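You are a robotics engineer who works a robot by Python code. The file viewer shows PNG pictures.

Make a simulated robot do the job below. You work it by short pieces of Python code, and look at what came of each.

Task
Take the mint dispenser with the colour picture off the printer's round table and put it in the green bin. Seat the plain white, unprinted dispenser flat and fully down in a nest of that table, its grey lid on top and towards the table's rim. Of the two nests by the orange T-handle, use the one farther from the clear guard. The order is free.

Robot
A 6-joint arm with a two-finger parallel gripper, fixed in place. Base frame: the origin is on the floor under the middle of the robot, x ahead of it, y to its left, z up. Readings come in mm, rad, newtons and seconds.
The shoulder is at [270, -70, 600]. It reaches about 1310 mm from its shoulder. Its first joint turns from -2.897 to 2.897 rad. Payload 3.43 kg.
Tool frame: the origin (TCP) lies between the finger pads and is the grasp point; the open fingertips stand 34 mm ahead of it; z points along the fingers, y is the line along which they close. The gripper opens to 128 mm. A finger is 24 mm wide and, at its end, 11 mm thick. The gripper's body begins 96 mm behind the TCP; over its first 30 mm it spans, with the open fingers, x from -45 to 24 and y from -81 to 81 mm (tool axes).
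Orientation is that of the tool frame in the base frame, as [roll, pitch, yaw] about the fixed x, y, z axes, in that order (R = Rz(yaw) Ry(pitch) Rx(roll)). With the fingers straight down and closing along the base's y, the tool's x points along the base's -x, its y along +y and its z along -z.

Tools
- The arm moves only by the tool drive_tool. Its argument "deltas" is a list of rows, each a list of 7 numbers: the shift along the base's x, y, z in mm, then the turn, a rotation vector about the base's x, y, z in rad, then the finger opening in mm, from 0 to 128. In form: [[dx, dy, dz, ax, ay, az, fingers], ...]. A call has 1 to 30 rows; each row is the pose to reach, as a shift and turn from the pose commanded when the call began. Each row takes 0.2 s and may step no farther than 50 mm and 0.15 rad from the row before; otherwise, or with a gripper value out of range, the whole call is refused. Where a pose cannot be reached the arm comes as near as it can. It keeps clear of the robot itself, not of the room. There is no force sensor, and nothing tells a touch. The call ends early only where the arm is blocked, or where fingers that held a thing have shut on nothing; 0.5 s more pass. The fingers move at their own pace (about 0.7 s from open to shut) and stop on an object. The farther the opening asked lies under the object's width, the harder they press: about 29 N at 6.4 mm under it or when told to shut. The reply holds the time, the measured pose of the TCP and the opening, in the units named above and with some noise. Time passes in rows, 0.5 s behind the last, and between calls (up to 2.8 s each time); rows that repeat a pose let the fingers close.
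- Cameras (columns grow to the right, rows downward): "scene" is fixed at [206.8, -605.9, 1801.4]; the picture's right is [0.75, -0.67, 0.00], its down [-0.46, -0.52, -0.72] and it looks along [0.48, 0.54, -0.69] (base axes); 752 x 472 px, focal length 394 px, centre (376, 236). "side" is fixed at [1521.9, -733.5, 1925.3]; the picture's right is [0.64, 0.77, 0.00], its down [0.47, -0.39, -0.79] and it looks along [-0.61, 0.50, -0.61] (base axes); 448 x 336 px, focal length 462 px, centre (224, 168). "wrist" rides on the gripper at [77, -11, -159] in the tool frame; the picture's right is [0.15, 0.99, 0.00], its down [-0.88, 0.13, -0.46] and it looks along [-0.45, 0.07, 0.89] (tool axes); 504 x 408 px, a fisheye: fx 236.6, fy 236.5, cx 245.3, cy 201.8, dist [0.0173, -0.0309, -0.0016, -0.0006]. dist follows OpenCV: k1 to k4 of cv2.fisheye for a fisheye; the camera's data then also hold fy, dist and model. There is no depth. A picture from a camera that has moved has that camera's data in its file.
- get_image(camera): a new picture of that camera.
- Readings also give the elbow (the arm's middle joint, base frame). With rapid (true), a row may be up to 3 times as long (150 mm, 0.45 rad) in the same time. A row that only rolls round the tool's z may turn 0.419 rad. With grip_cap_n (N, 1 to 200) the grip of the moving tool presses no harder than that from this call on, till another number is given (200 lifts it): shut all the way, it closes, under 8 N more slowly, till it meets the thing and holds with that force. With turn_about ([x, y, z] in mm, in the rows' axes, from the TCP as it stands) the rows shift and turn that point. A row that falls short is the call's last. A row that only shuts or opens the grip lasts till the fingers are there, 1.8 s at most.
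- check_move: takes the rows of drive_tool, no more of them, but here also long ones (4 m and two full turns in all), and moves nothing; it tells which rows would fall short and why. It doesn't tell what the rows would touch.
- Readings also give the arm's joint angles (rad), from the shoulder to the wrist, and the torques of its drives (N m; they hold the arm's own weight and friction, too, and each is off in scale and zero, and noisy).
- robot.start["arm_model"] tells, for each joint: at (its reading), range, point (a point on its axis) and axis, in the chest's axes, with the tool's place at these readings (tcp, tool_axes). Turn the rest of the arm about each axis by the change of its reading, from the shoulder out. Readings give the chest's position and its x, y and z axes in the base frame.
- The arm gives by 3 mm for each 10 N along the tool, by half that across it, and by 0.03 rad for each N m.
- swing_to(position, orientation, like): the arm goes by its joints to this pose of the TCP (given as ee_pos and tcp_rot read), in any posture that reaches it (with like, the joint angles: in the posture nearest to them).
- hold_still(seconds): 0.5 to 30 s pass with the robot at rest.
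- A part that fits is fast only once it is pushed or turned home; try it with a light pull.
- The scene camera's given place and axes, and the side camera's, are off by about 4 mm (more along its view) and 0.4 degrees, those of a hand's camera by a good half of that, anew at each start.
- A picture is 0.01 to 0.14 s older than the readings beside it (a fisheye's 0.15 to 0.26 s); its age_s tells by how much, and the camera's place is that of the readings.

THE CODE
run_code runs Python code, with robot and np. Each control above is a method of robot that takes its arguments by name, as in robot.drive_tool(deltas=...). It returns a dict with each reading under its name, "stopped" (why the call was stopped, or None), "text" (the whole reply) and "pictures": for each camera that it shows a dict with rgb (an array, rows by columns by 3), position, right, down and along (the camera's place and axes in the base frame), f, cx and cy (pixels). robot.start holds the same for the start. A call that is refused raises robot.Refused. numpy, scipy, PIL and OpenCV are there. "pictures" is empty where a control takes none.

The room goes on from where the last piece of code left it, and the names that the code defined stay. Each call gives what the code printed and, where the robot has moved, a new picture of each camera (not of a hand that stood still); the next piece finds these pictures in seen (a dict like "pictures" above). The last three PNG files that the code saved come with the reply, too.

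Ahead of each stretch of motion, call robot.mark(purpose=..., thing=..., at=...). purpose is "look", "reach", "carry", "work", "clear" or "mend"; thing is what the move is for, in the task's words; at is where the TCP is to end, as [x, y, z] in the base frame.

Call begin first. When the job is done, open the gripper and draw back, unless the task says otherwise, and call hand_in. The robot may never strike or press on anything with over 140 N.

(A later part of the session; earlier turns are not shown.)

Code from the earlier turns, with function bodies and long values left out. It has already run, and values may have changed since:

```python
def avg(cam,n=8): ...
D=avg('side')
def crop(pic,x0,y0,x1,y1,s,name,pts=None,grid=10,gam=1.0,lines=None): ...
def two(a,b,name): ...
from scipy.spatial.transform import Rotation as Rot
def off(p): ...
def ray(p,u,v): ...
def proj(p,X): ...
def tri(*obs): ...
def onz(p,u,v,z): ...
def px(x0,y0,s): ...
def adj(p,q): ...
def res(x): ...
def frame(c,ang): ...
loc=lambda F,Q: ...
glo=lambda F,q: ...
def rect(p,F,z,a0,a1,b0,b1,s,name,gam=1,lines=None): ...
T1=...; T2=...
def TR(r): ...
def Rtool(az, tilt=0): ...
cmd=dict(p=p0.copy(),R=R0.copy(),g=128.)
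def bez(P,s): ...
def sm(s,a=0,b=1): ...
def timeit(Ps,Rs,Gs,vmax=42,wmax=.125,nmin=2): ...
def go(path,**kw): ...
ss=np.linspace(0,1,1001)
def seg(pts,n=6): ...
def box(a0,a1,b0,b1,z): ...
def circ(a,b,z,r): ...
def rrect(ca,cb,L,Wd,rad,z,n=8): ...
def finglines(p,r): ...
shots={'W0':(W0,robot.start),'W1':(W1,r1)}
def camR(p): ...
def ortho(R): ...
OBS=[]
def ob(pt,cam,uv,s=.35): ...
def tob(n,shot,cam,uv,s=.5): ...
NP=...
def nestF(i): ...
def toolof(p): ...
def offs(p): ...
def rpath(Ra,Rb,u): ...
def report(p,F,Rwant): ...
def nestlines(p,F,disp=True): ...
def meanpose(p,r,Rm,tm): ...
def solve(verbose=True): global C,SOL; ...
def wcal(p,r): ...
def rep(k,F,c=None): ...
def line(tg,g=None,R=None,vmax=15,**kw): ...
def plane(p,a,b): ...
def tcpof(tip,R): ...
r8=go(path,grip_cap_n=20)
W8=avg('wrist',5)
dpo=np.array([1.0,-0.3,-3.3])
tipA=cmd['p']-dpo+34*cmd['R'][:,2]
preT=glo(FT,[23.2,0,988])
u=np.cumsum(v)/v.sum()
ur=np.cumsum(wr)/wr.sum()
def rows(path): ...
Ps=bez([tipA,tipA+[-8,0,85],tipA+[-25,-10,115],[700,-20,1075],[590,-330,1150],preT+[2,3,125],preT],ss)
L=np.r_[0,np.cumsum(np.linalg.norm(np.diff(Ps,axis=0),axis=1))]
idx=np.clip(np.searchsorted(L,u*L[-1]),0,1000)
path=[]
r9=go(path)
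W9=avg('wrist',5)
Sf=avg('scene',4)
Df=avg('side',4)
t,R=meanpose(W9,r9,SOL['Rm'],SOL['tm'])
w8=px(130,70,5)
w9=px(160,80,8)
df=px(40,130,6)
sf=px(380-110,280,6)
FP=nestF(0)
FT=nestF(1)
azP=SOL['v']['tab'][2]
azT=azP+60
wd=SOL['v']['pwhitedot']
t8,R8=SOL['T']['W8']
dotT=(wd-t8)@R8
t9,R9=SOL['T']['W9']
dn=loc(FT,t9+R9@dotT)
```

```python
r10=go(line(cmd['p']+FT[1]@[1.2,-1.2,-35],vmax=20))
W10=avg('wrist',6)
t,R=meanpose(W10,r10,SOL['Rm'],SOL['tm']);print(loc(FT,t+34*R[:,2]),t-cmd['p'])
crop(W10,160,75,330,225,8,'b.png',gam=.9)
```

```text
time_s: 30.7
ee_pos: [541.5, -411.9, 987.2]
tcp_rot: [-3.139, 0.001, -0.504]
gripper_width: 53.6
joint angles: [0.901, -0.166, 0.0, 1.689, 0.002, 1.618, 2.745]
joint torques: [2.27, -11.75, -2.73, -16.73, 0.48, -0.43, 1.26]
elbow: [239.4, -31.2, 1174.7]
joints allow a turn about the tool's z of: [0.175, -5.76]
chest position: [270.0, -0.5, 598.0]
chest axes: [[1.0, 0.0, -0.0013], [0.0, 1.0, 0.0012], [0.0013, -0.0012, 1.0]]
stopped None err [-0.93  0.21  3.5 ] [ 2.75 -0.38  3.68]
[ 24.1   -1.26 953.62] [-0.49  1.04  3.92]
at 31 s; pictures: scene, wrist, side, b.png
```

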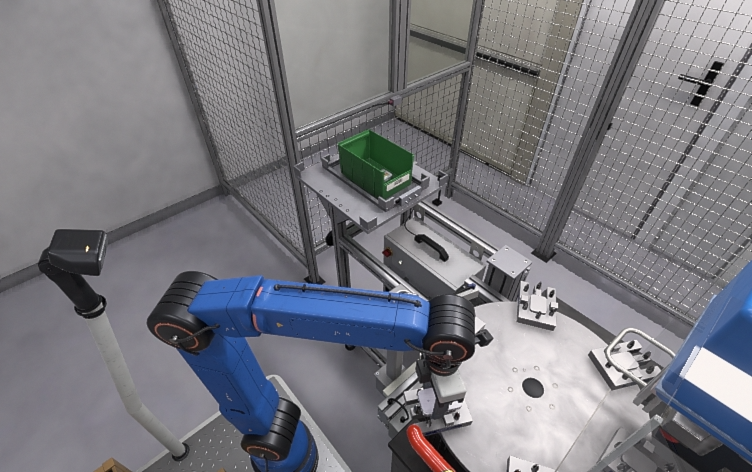

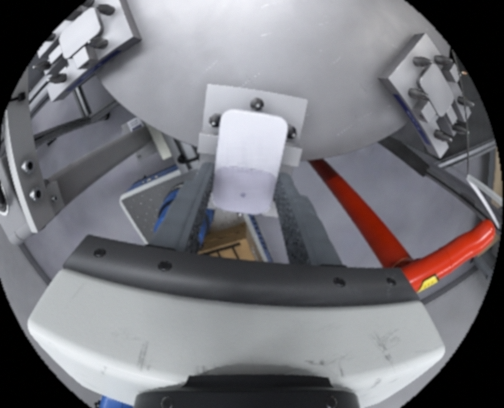

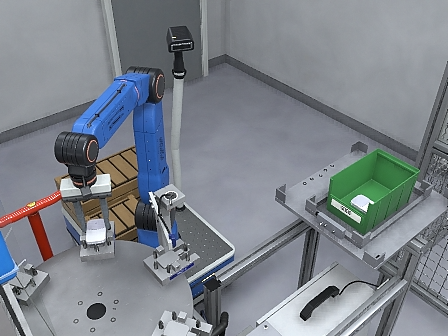

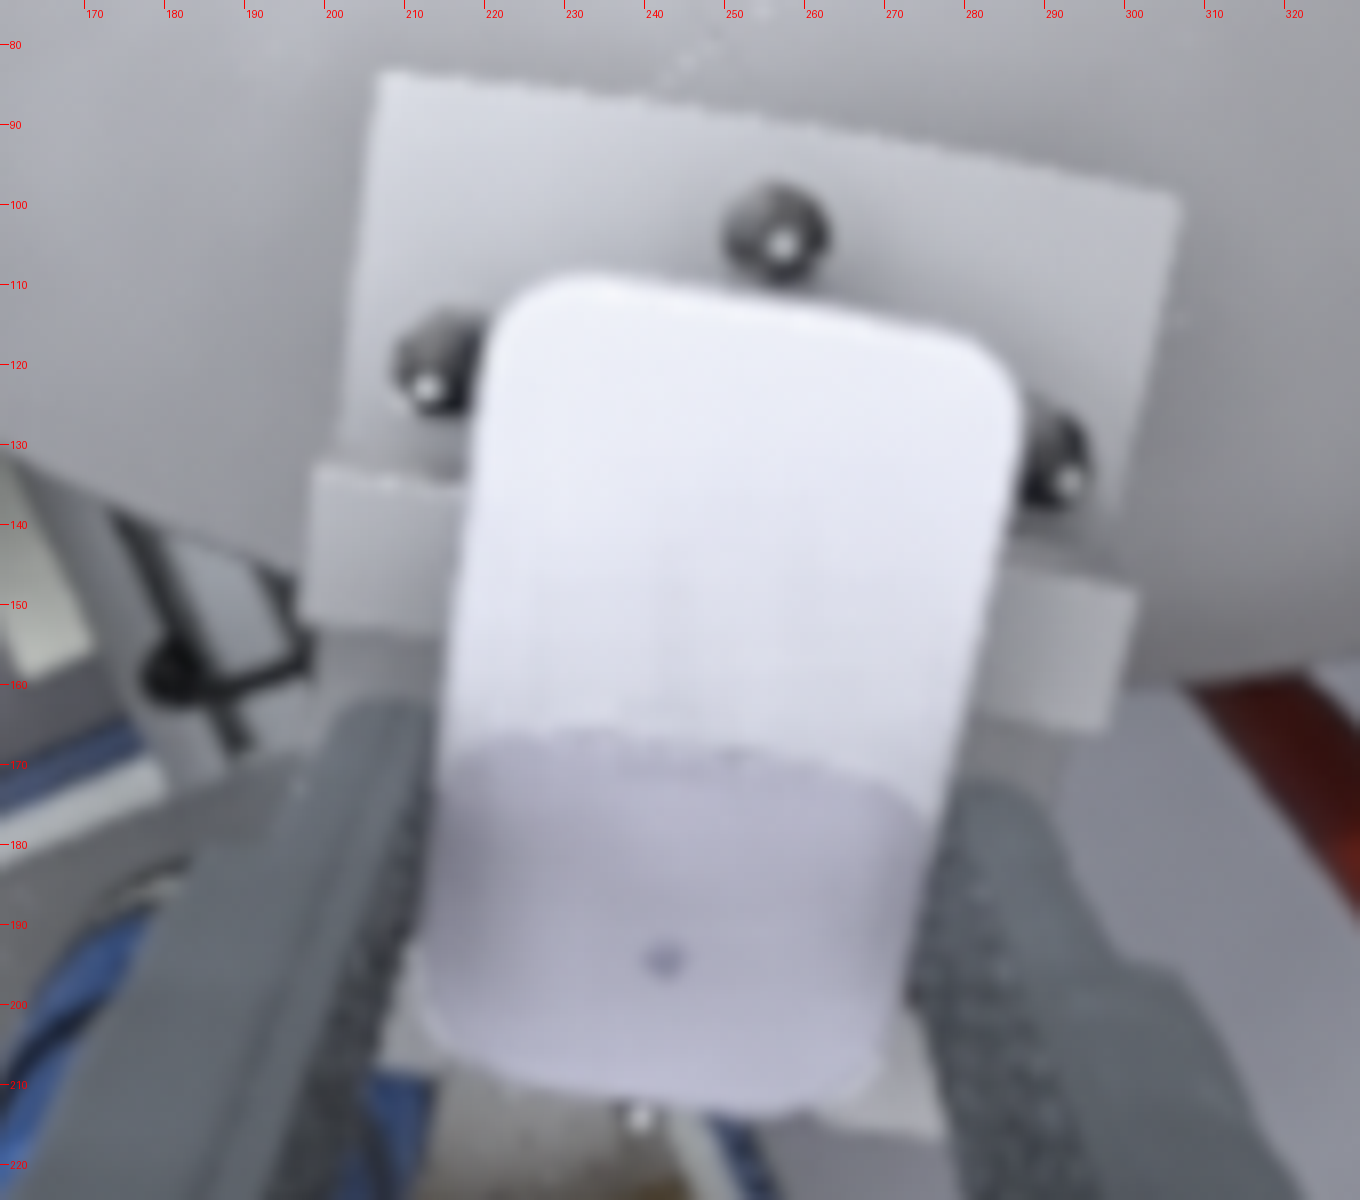

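```python
shots['W10']=(W10,r10);w10=px(160,75,8)
for pt,uv,s in [((1,'ci',-1),(377,69),.4),((1,'ci',1),(1185,198),.4),((1,'pei',0),(783,243),.5),((1,'pi',-1),(426,387),.5),((1,'pi',1),(1069,481),.5),((1,'peo',0),(640,1117),.5),((1,'co',-1),(378,1070),.6),((1,'cs',1),(815,1124),.8)]: ob(('N',)+pt,'W10',w10(*uv),s)
solve(False);FP=nestF(0);FT=nestF(1);azP=SOL['v']['tab'][2];azT=azP+60
for k in NP:print(k,SOL['v']['n'+k])
rep('W10',FT)
wd=SOL['v']['pwhitedot'];t8,R8=SOL['T']['W8'];dotT=(wd-t8)@R8;print('dot in tool',dotT,'printed dot in nest',loc(FP,SOL['v']['pPdot']))
t9,R9=SOL['T']['W10'];dn=loc(FT,t9+R9@dotT);print('dot now',dn)
print('tool axes in nest',1000*(FT[1].T@R9))
rect(C['W10'],FT,dn[2]-2,-60,75,-55,55,9,'a.png',lines=[(rrect(10,0,89,54,10,0)[:,:2],(255,200,0))])
```

```text
cost 100.13612232499003 336 tm [  76.69  -11.   -158.87]
out ('T', 'W0', 'c--') D [ 0.45 -1.18]
out ('T', 'W5', 'c--') S [-0.57 -1.25]
out ('N', 1, 'co', -1) W10 [-11.37  -1.37]
ci [-53.61  47.29 924.92]
co [ 75.16  47.33 924.93]
blk [ -0.01  38.21 943.5 ]
pad [ -0.32   0.   932.36]
hub [-227.83    0.    900.55]
bolt [-174.33   -7.45  900.83]
pi [-21.44  33.57 953.81]
po [ 42.61  33.57 953.81]
pei [-41.1    0.   953.81]
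peo [ 60.36   0.   953.8 ]
cs [ 75.15  24.47 924.93]
bo [  9.41  28.81 943.49]
W10 tip [ 24.07  -1.07 954.08] offset [-0.54  0.92  4.38] [ 2.25 -1.75  1.71]
dot in tool [-10.7    0.21  25.06] printed dot in nest [ 36.08   0.67 948.48]
dot now [ 34.77  -0.83 963.02]
tool axes in nest [[-1000.      -1.47    -0.44]
 [   -1.46   999.99    -2.82]
 [    0.44    -2.82 -1000.  ]]
at 31 s; pictures: a.png
```

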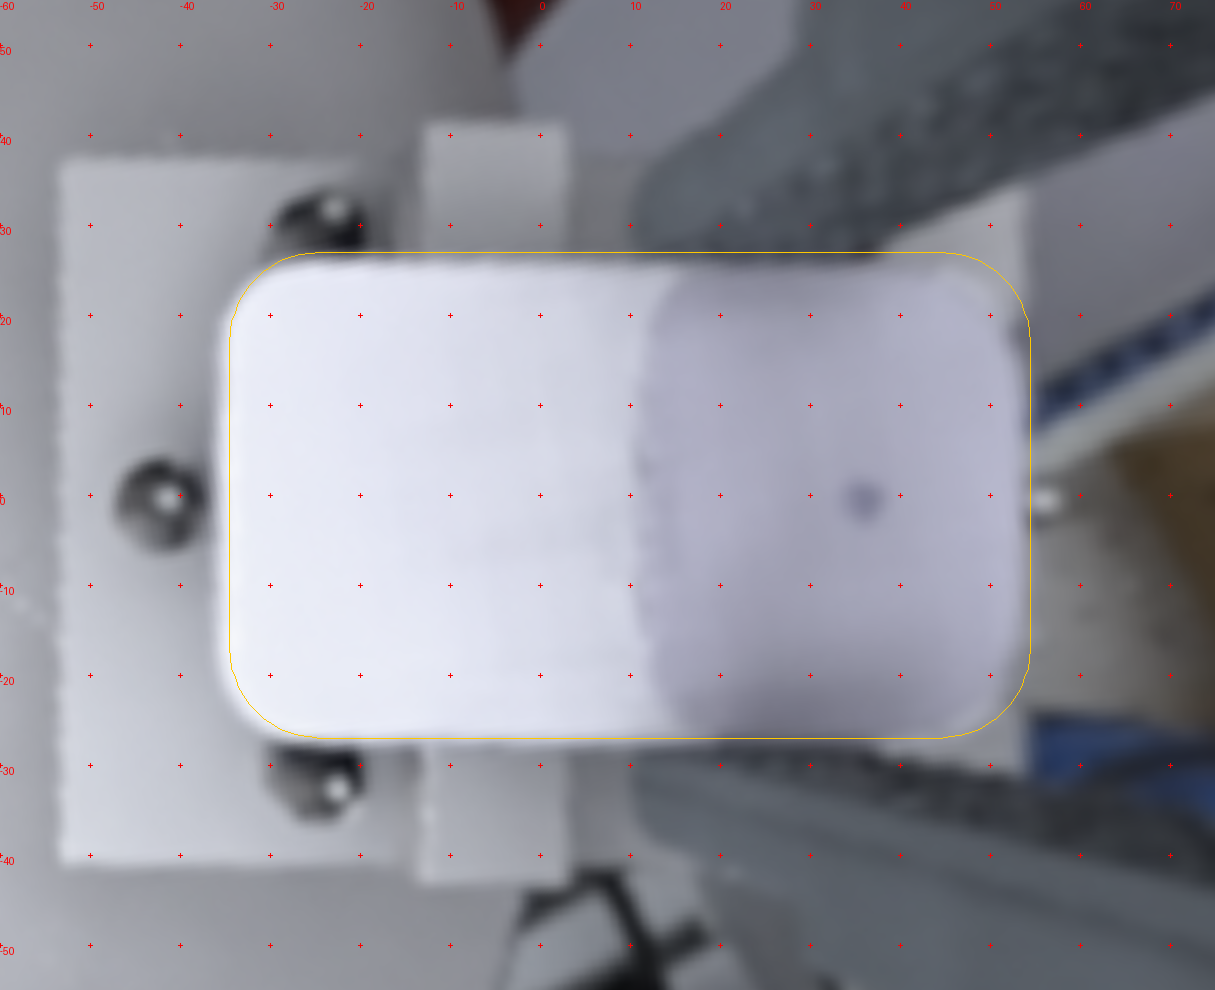

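```python
OBS[:]=[o for o in OBS if not(o[1]=='W10' and o[0]==('N',1,'co',-1))]
r11=go(line(cmd['p']+FT[1]@[0.5,0.7,-15.7],vmax=9))
W11=avg('wrist',6);Sg=avg('scene',4);Dg=avg('side',4)
t,R=meanpose(W11,r11,SOL['Rm'],SOL['tm']);print(loc(FT,t+34*R[:,2]),t-cmd['p'])
crop(W11,160,75,330,225,8,'b.png',gam=.9)
crop(Dg,70,200,125,268,14,T1);crop(Sg,395,370,480,445,12,T2);two(T1,T2,'c.png')
```

```text
time_s: 31.9
ee_pos: [538.4, -412.9, 973.3]
tcp_rot: [-3.14, -0.003, -0.506]
gripper_width: 53.6
joint angles: [0.908, -0.171, 0.0, 1.721, 0.005, 1.588, 2.738]
joint torques: [2.66, -10.87, -2.9, -12.3, 0.41, -0.42, 1.12]
elbow: [237.4, -25.9, 1170.6]
joints allow a turn about the tool's z of: [0.175, -5.76]
chest position: [269.9, -0.4, 598.0]
chest axes: [[1.0, 0.0, -0.0011], [0.0, 1.0, 0.0011], [0.0011, -0.0011, 1.0]]
stopped None err [-3.26 -0.42  5.3 ] [-0.06 -3.4   1.68]
[ 25.57   0.55 939.6 ] [-1.95  0.63  5.6 ]
at 32 s; pictures: scene, wrist, side, b.png, c.png
```

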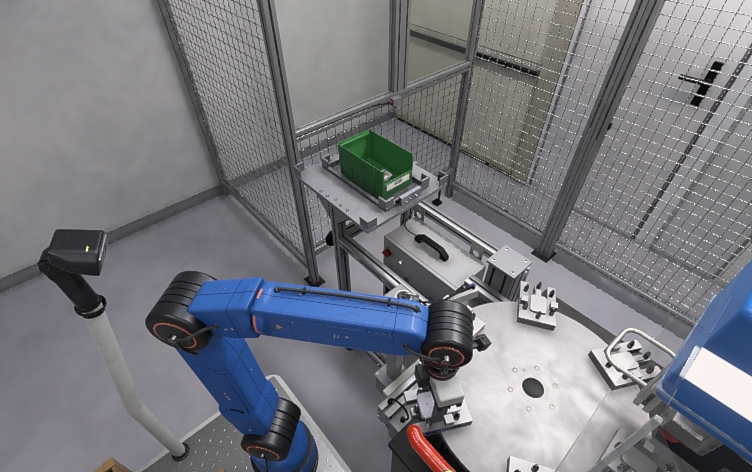

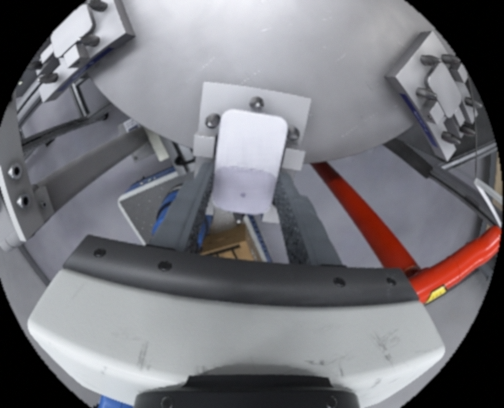

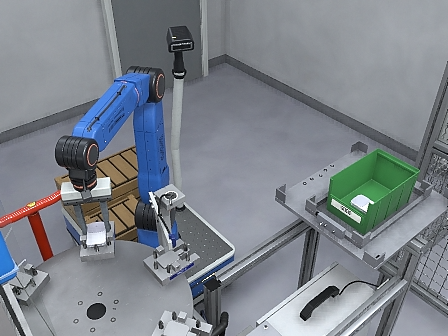

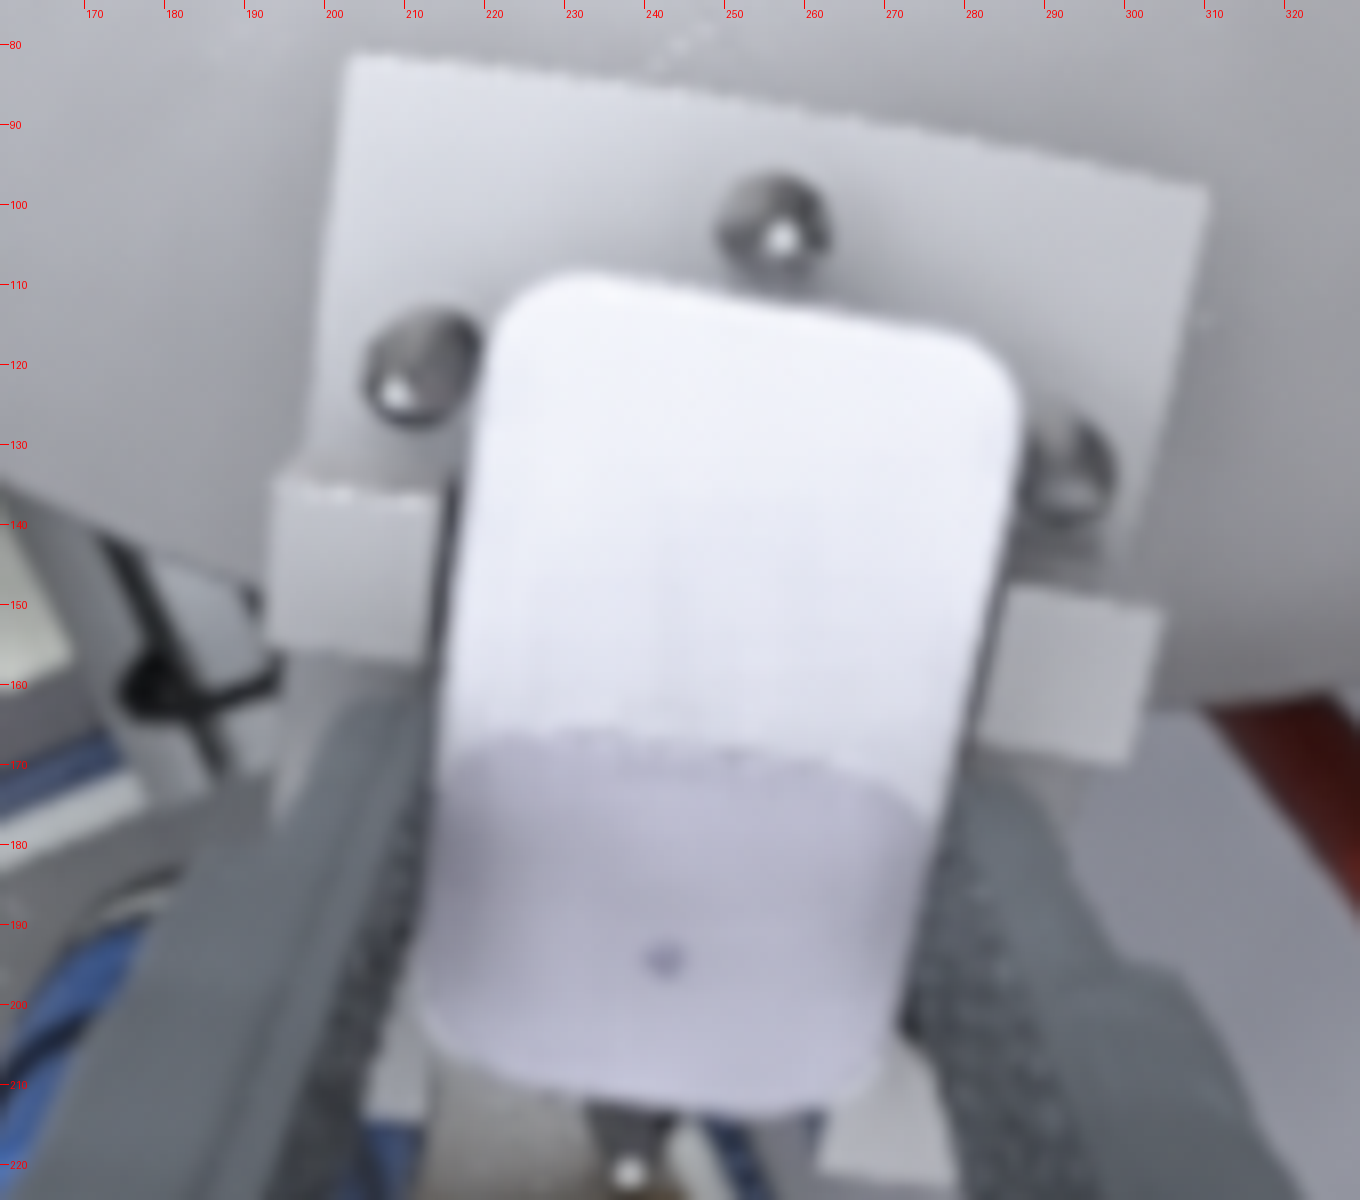

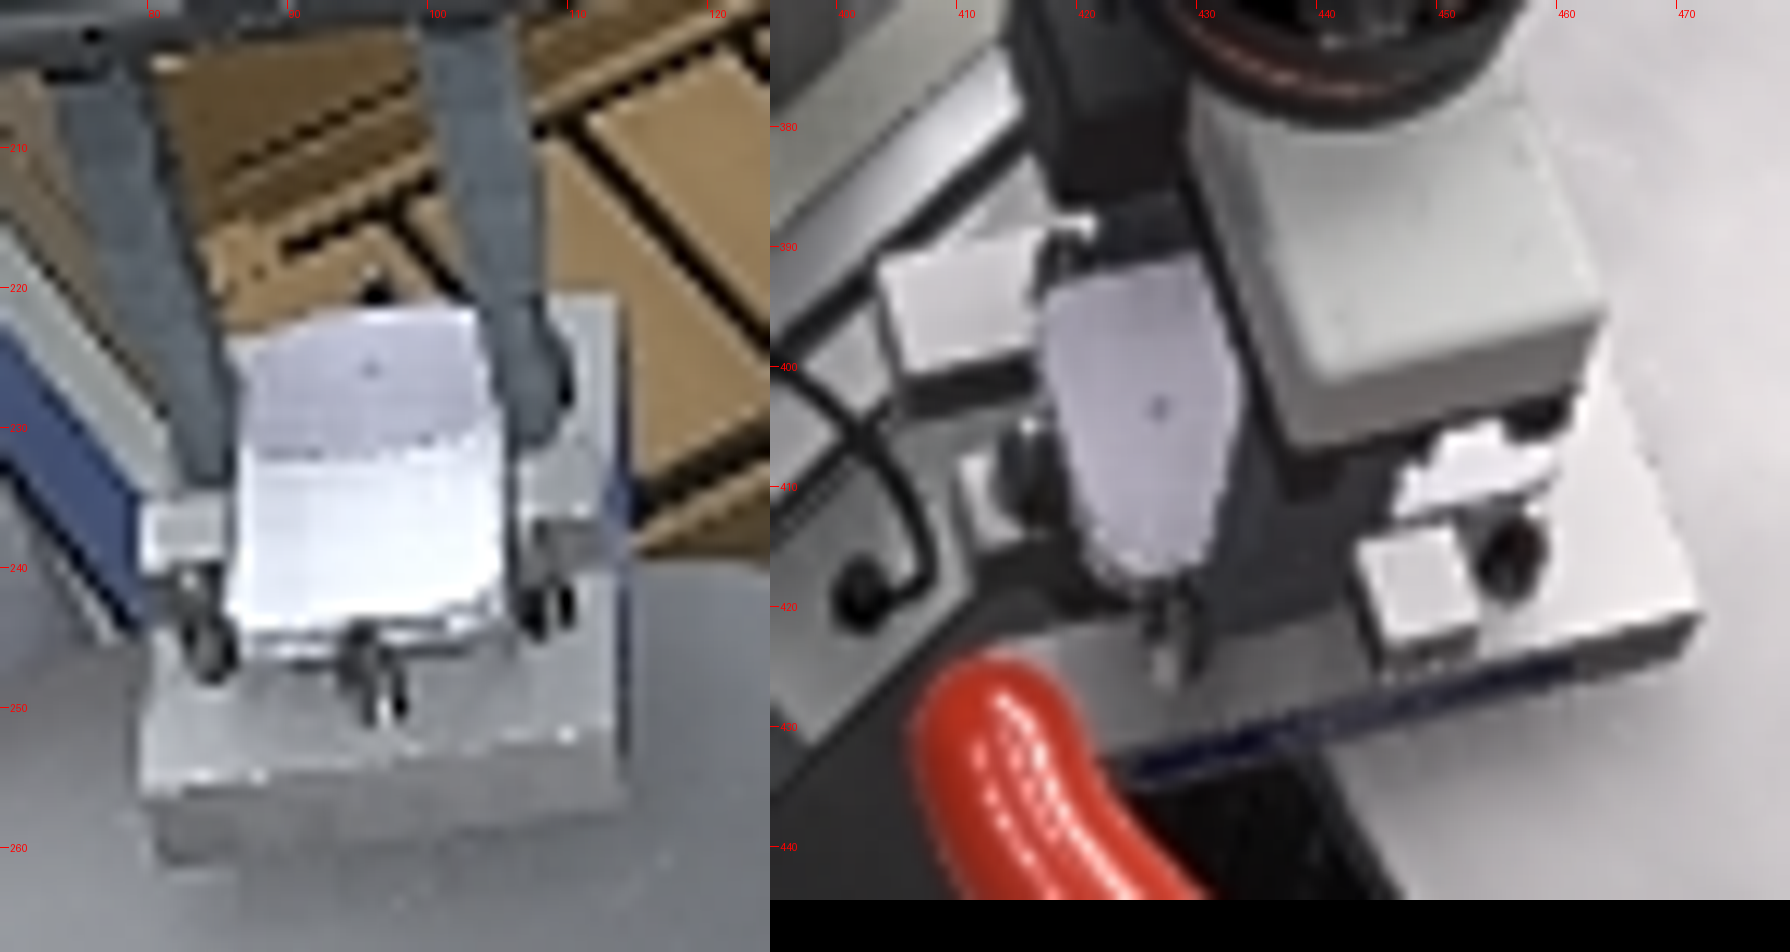

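```python
up=cmd['p']+FT[1]@[-4,0,125]
robot.mark(purpose='clear',thing='plain white, unprinted dispenser',at=[float(v) for v in up-dpo])
path=[(cmd['p'],cmd['R'],68.)]+line(up,g=68.,vmax=30)
print(robot.check_move(deltas=rows(path))['text'])
r12=go(path)
W12=avg('wrist',6);Sh=avg('scene',6);Dh=avg('side',6)
crop(W12,195,75,315,185,10,'a.png',gam=1.2)
crop(Dh,70,210,125,268,14,T1);crop(Sh,395,370,480,445,11,T2);two(T1,T2,'b.png')
crop(Dh,270,130,448,280,5,T1);crop(D,270,130,448,280,5,T2);two(T1,T2,'c.png')
```

```text
every row is in reach
time_s: 34.4
ee_pos: [543.8, -415.1, 1096.2]
tcp_rot: [-3.14, -0.002, -0.506]
gripper_width: 68.5
joint angles: [0.904, -0.113, 0.0, 1.41, 0.005, 1.841, 2.744]
joint torques: [1.69, -15.03, -2.94, -15.31, 0.63, -0.44, 1.23]
elbow: [259.8, -53.7, 1175.6]
joints allow a turn about the tool's z of: [0.175, -5.76]
chest position: [270.0, -0.6, 597.9]
chest axes: [[1.0, 0.0, -0.0013], [0.0, 1.0, 0.0013], [0.0013, -0.0013, 1.0]]
stopped None err [-1.35 -0.68  3.2 ] [ 0.42 -2.52  1.68]
at 34 s; pictures: scene, wrist, side, a.png, b.png, c.png
```

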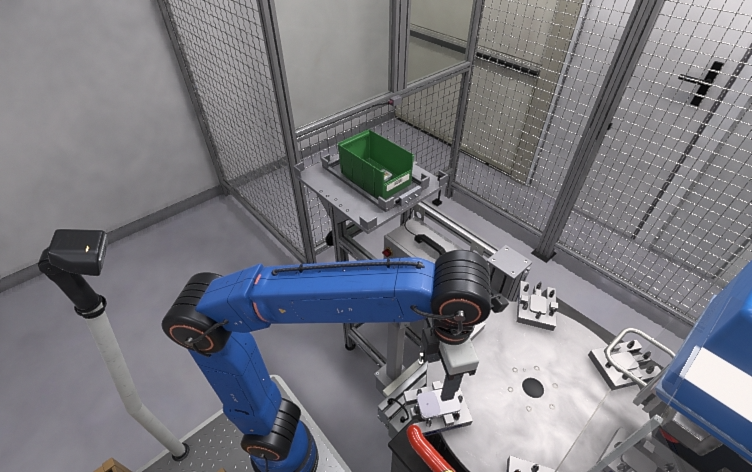

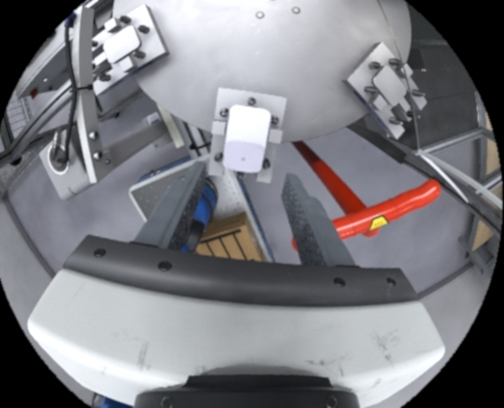

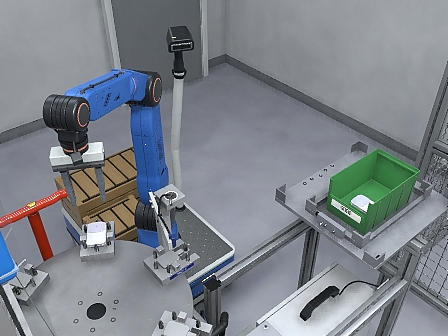

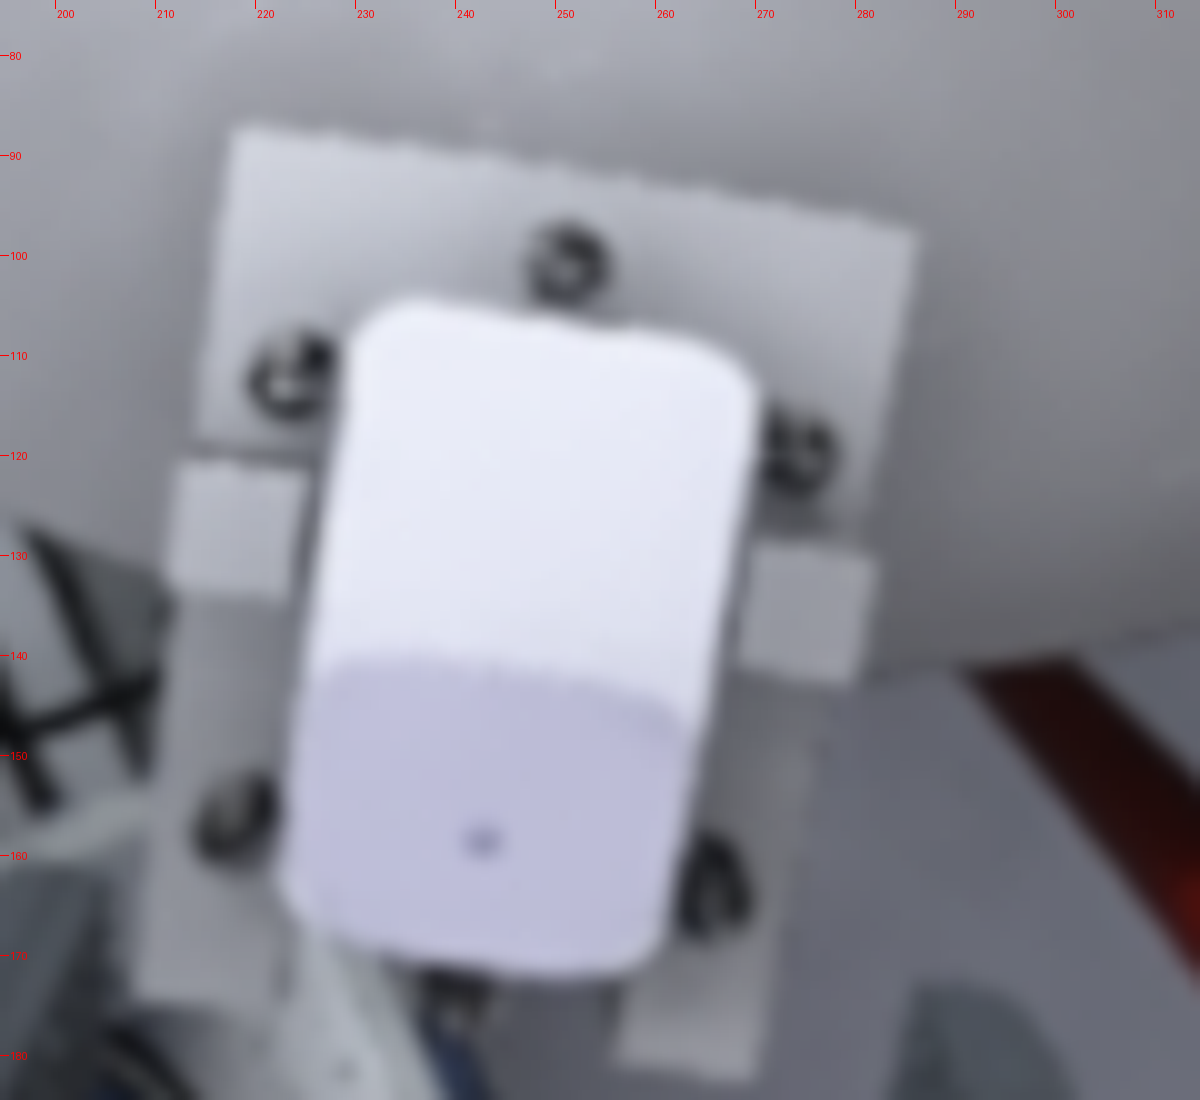

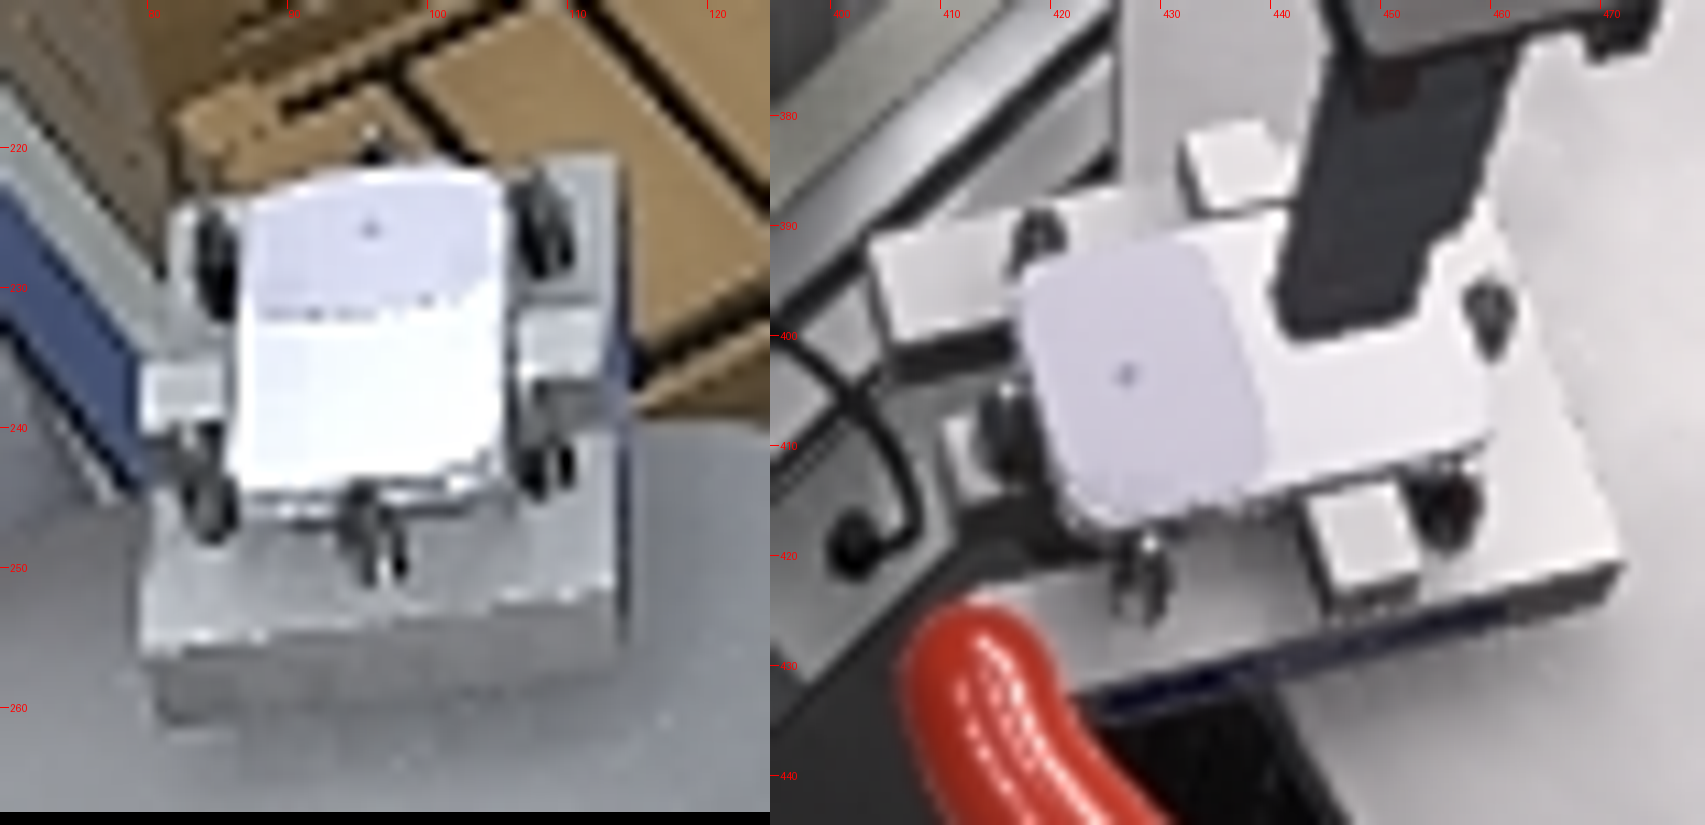

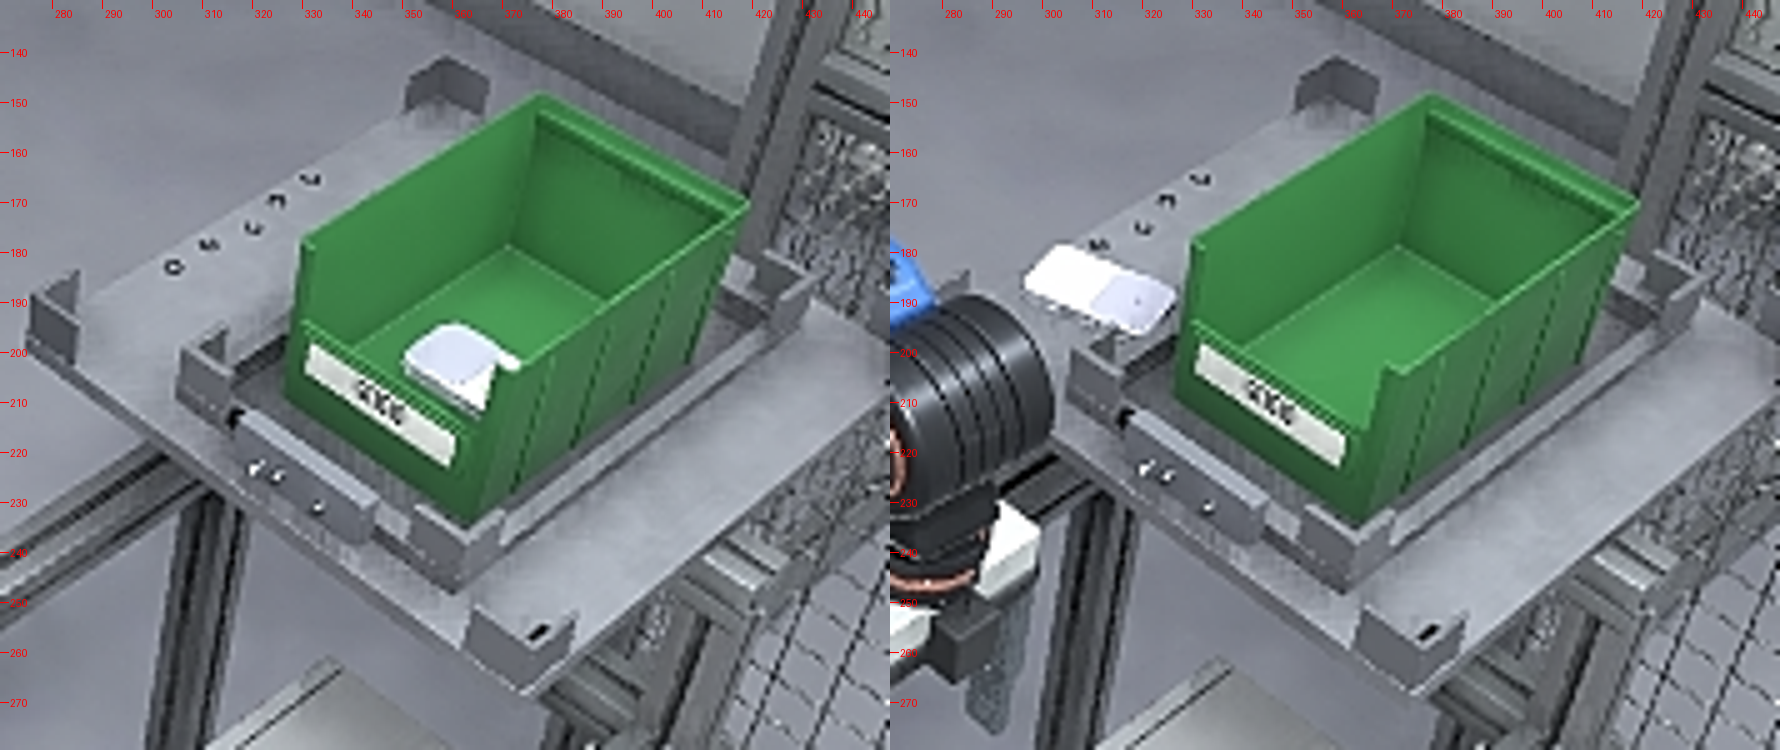

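```python
Q,e=tri((C['S'],*px(395-70,370,11)(1127,375)),(C['D'],*px(70,210,14)(371,229)),(wcal(W12,r12),*px(195,75,10)(482,842)))
print('white dot in its nest',loc(FT,Q),e,'printed dot in its nest',loc(FP,SOL['v']['pPdot']))
Sx=dict(C['S']);Sx['rgb']=Sh['rgb'];Dx=dict(C['D']);Dx['rgb']=Dh['rgb'];LL=[(rrect(10.5,0,89,54,10,0)[:,:2],(255,200,0))]
rect(Sx,FT,946.5,-60,80,-55,55,6,T1,lines=LL);rect(Dx,FT,946.5,-60,80,-55,55,6,T2,lines=LL);two(T1,T2,'a.png')
```

```text
white dot in its nest [ 36.06   0.5  948.28] [0.14 0.16 0.25] printed dot in its nest [ 36.08   0.67 948.48]
at 34 s; pictures: a.png
```

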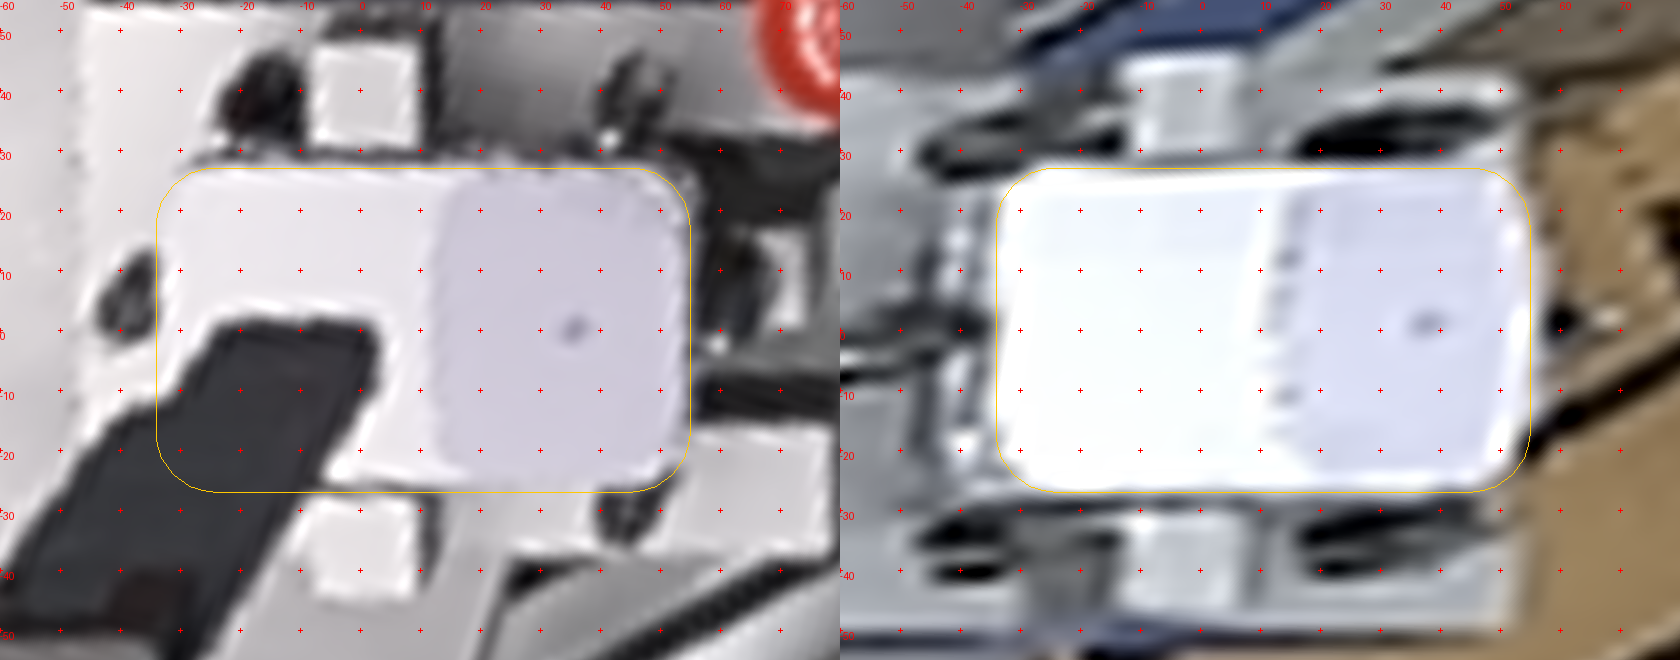

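Request:
hand_in()

```text
Handed in.
```

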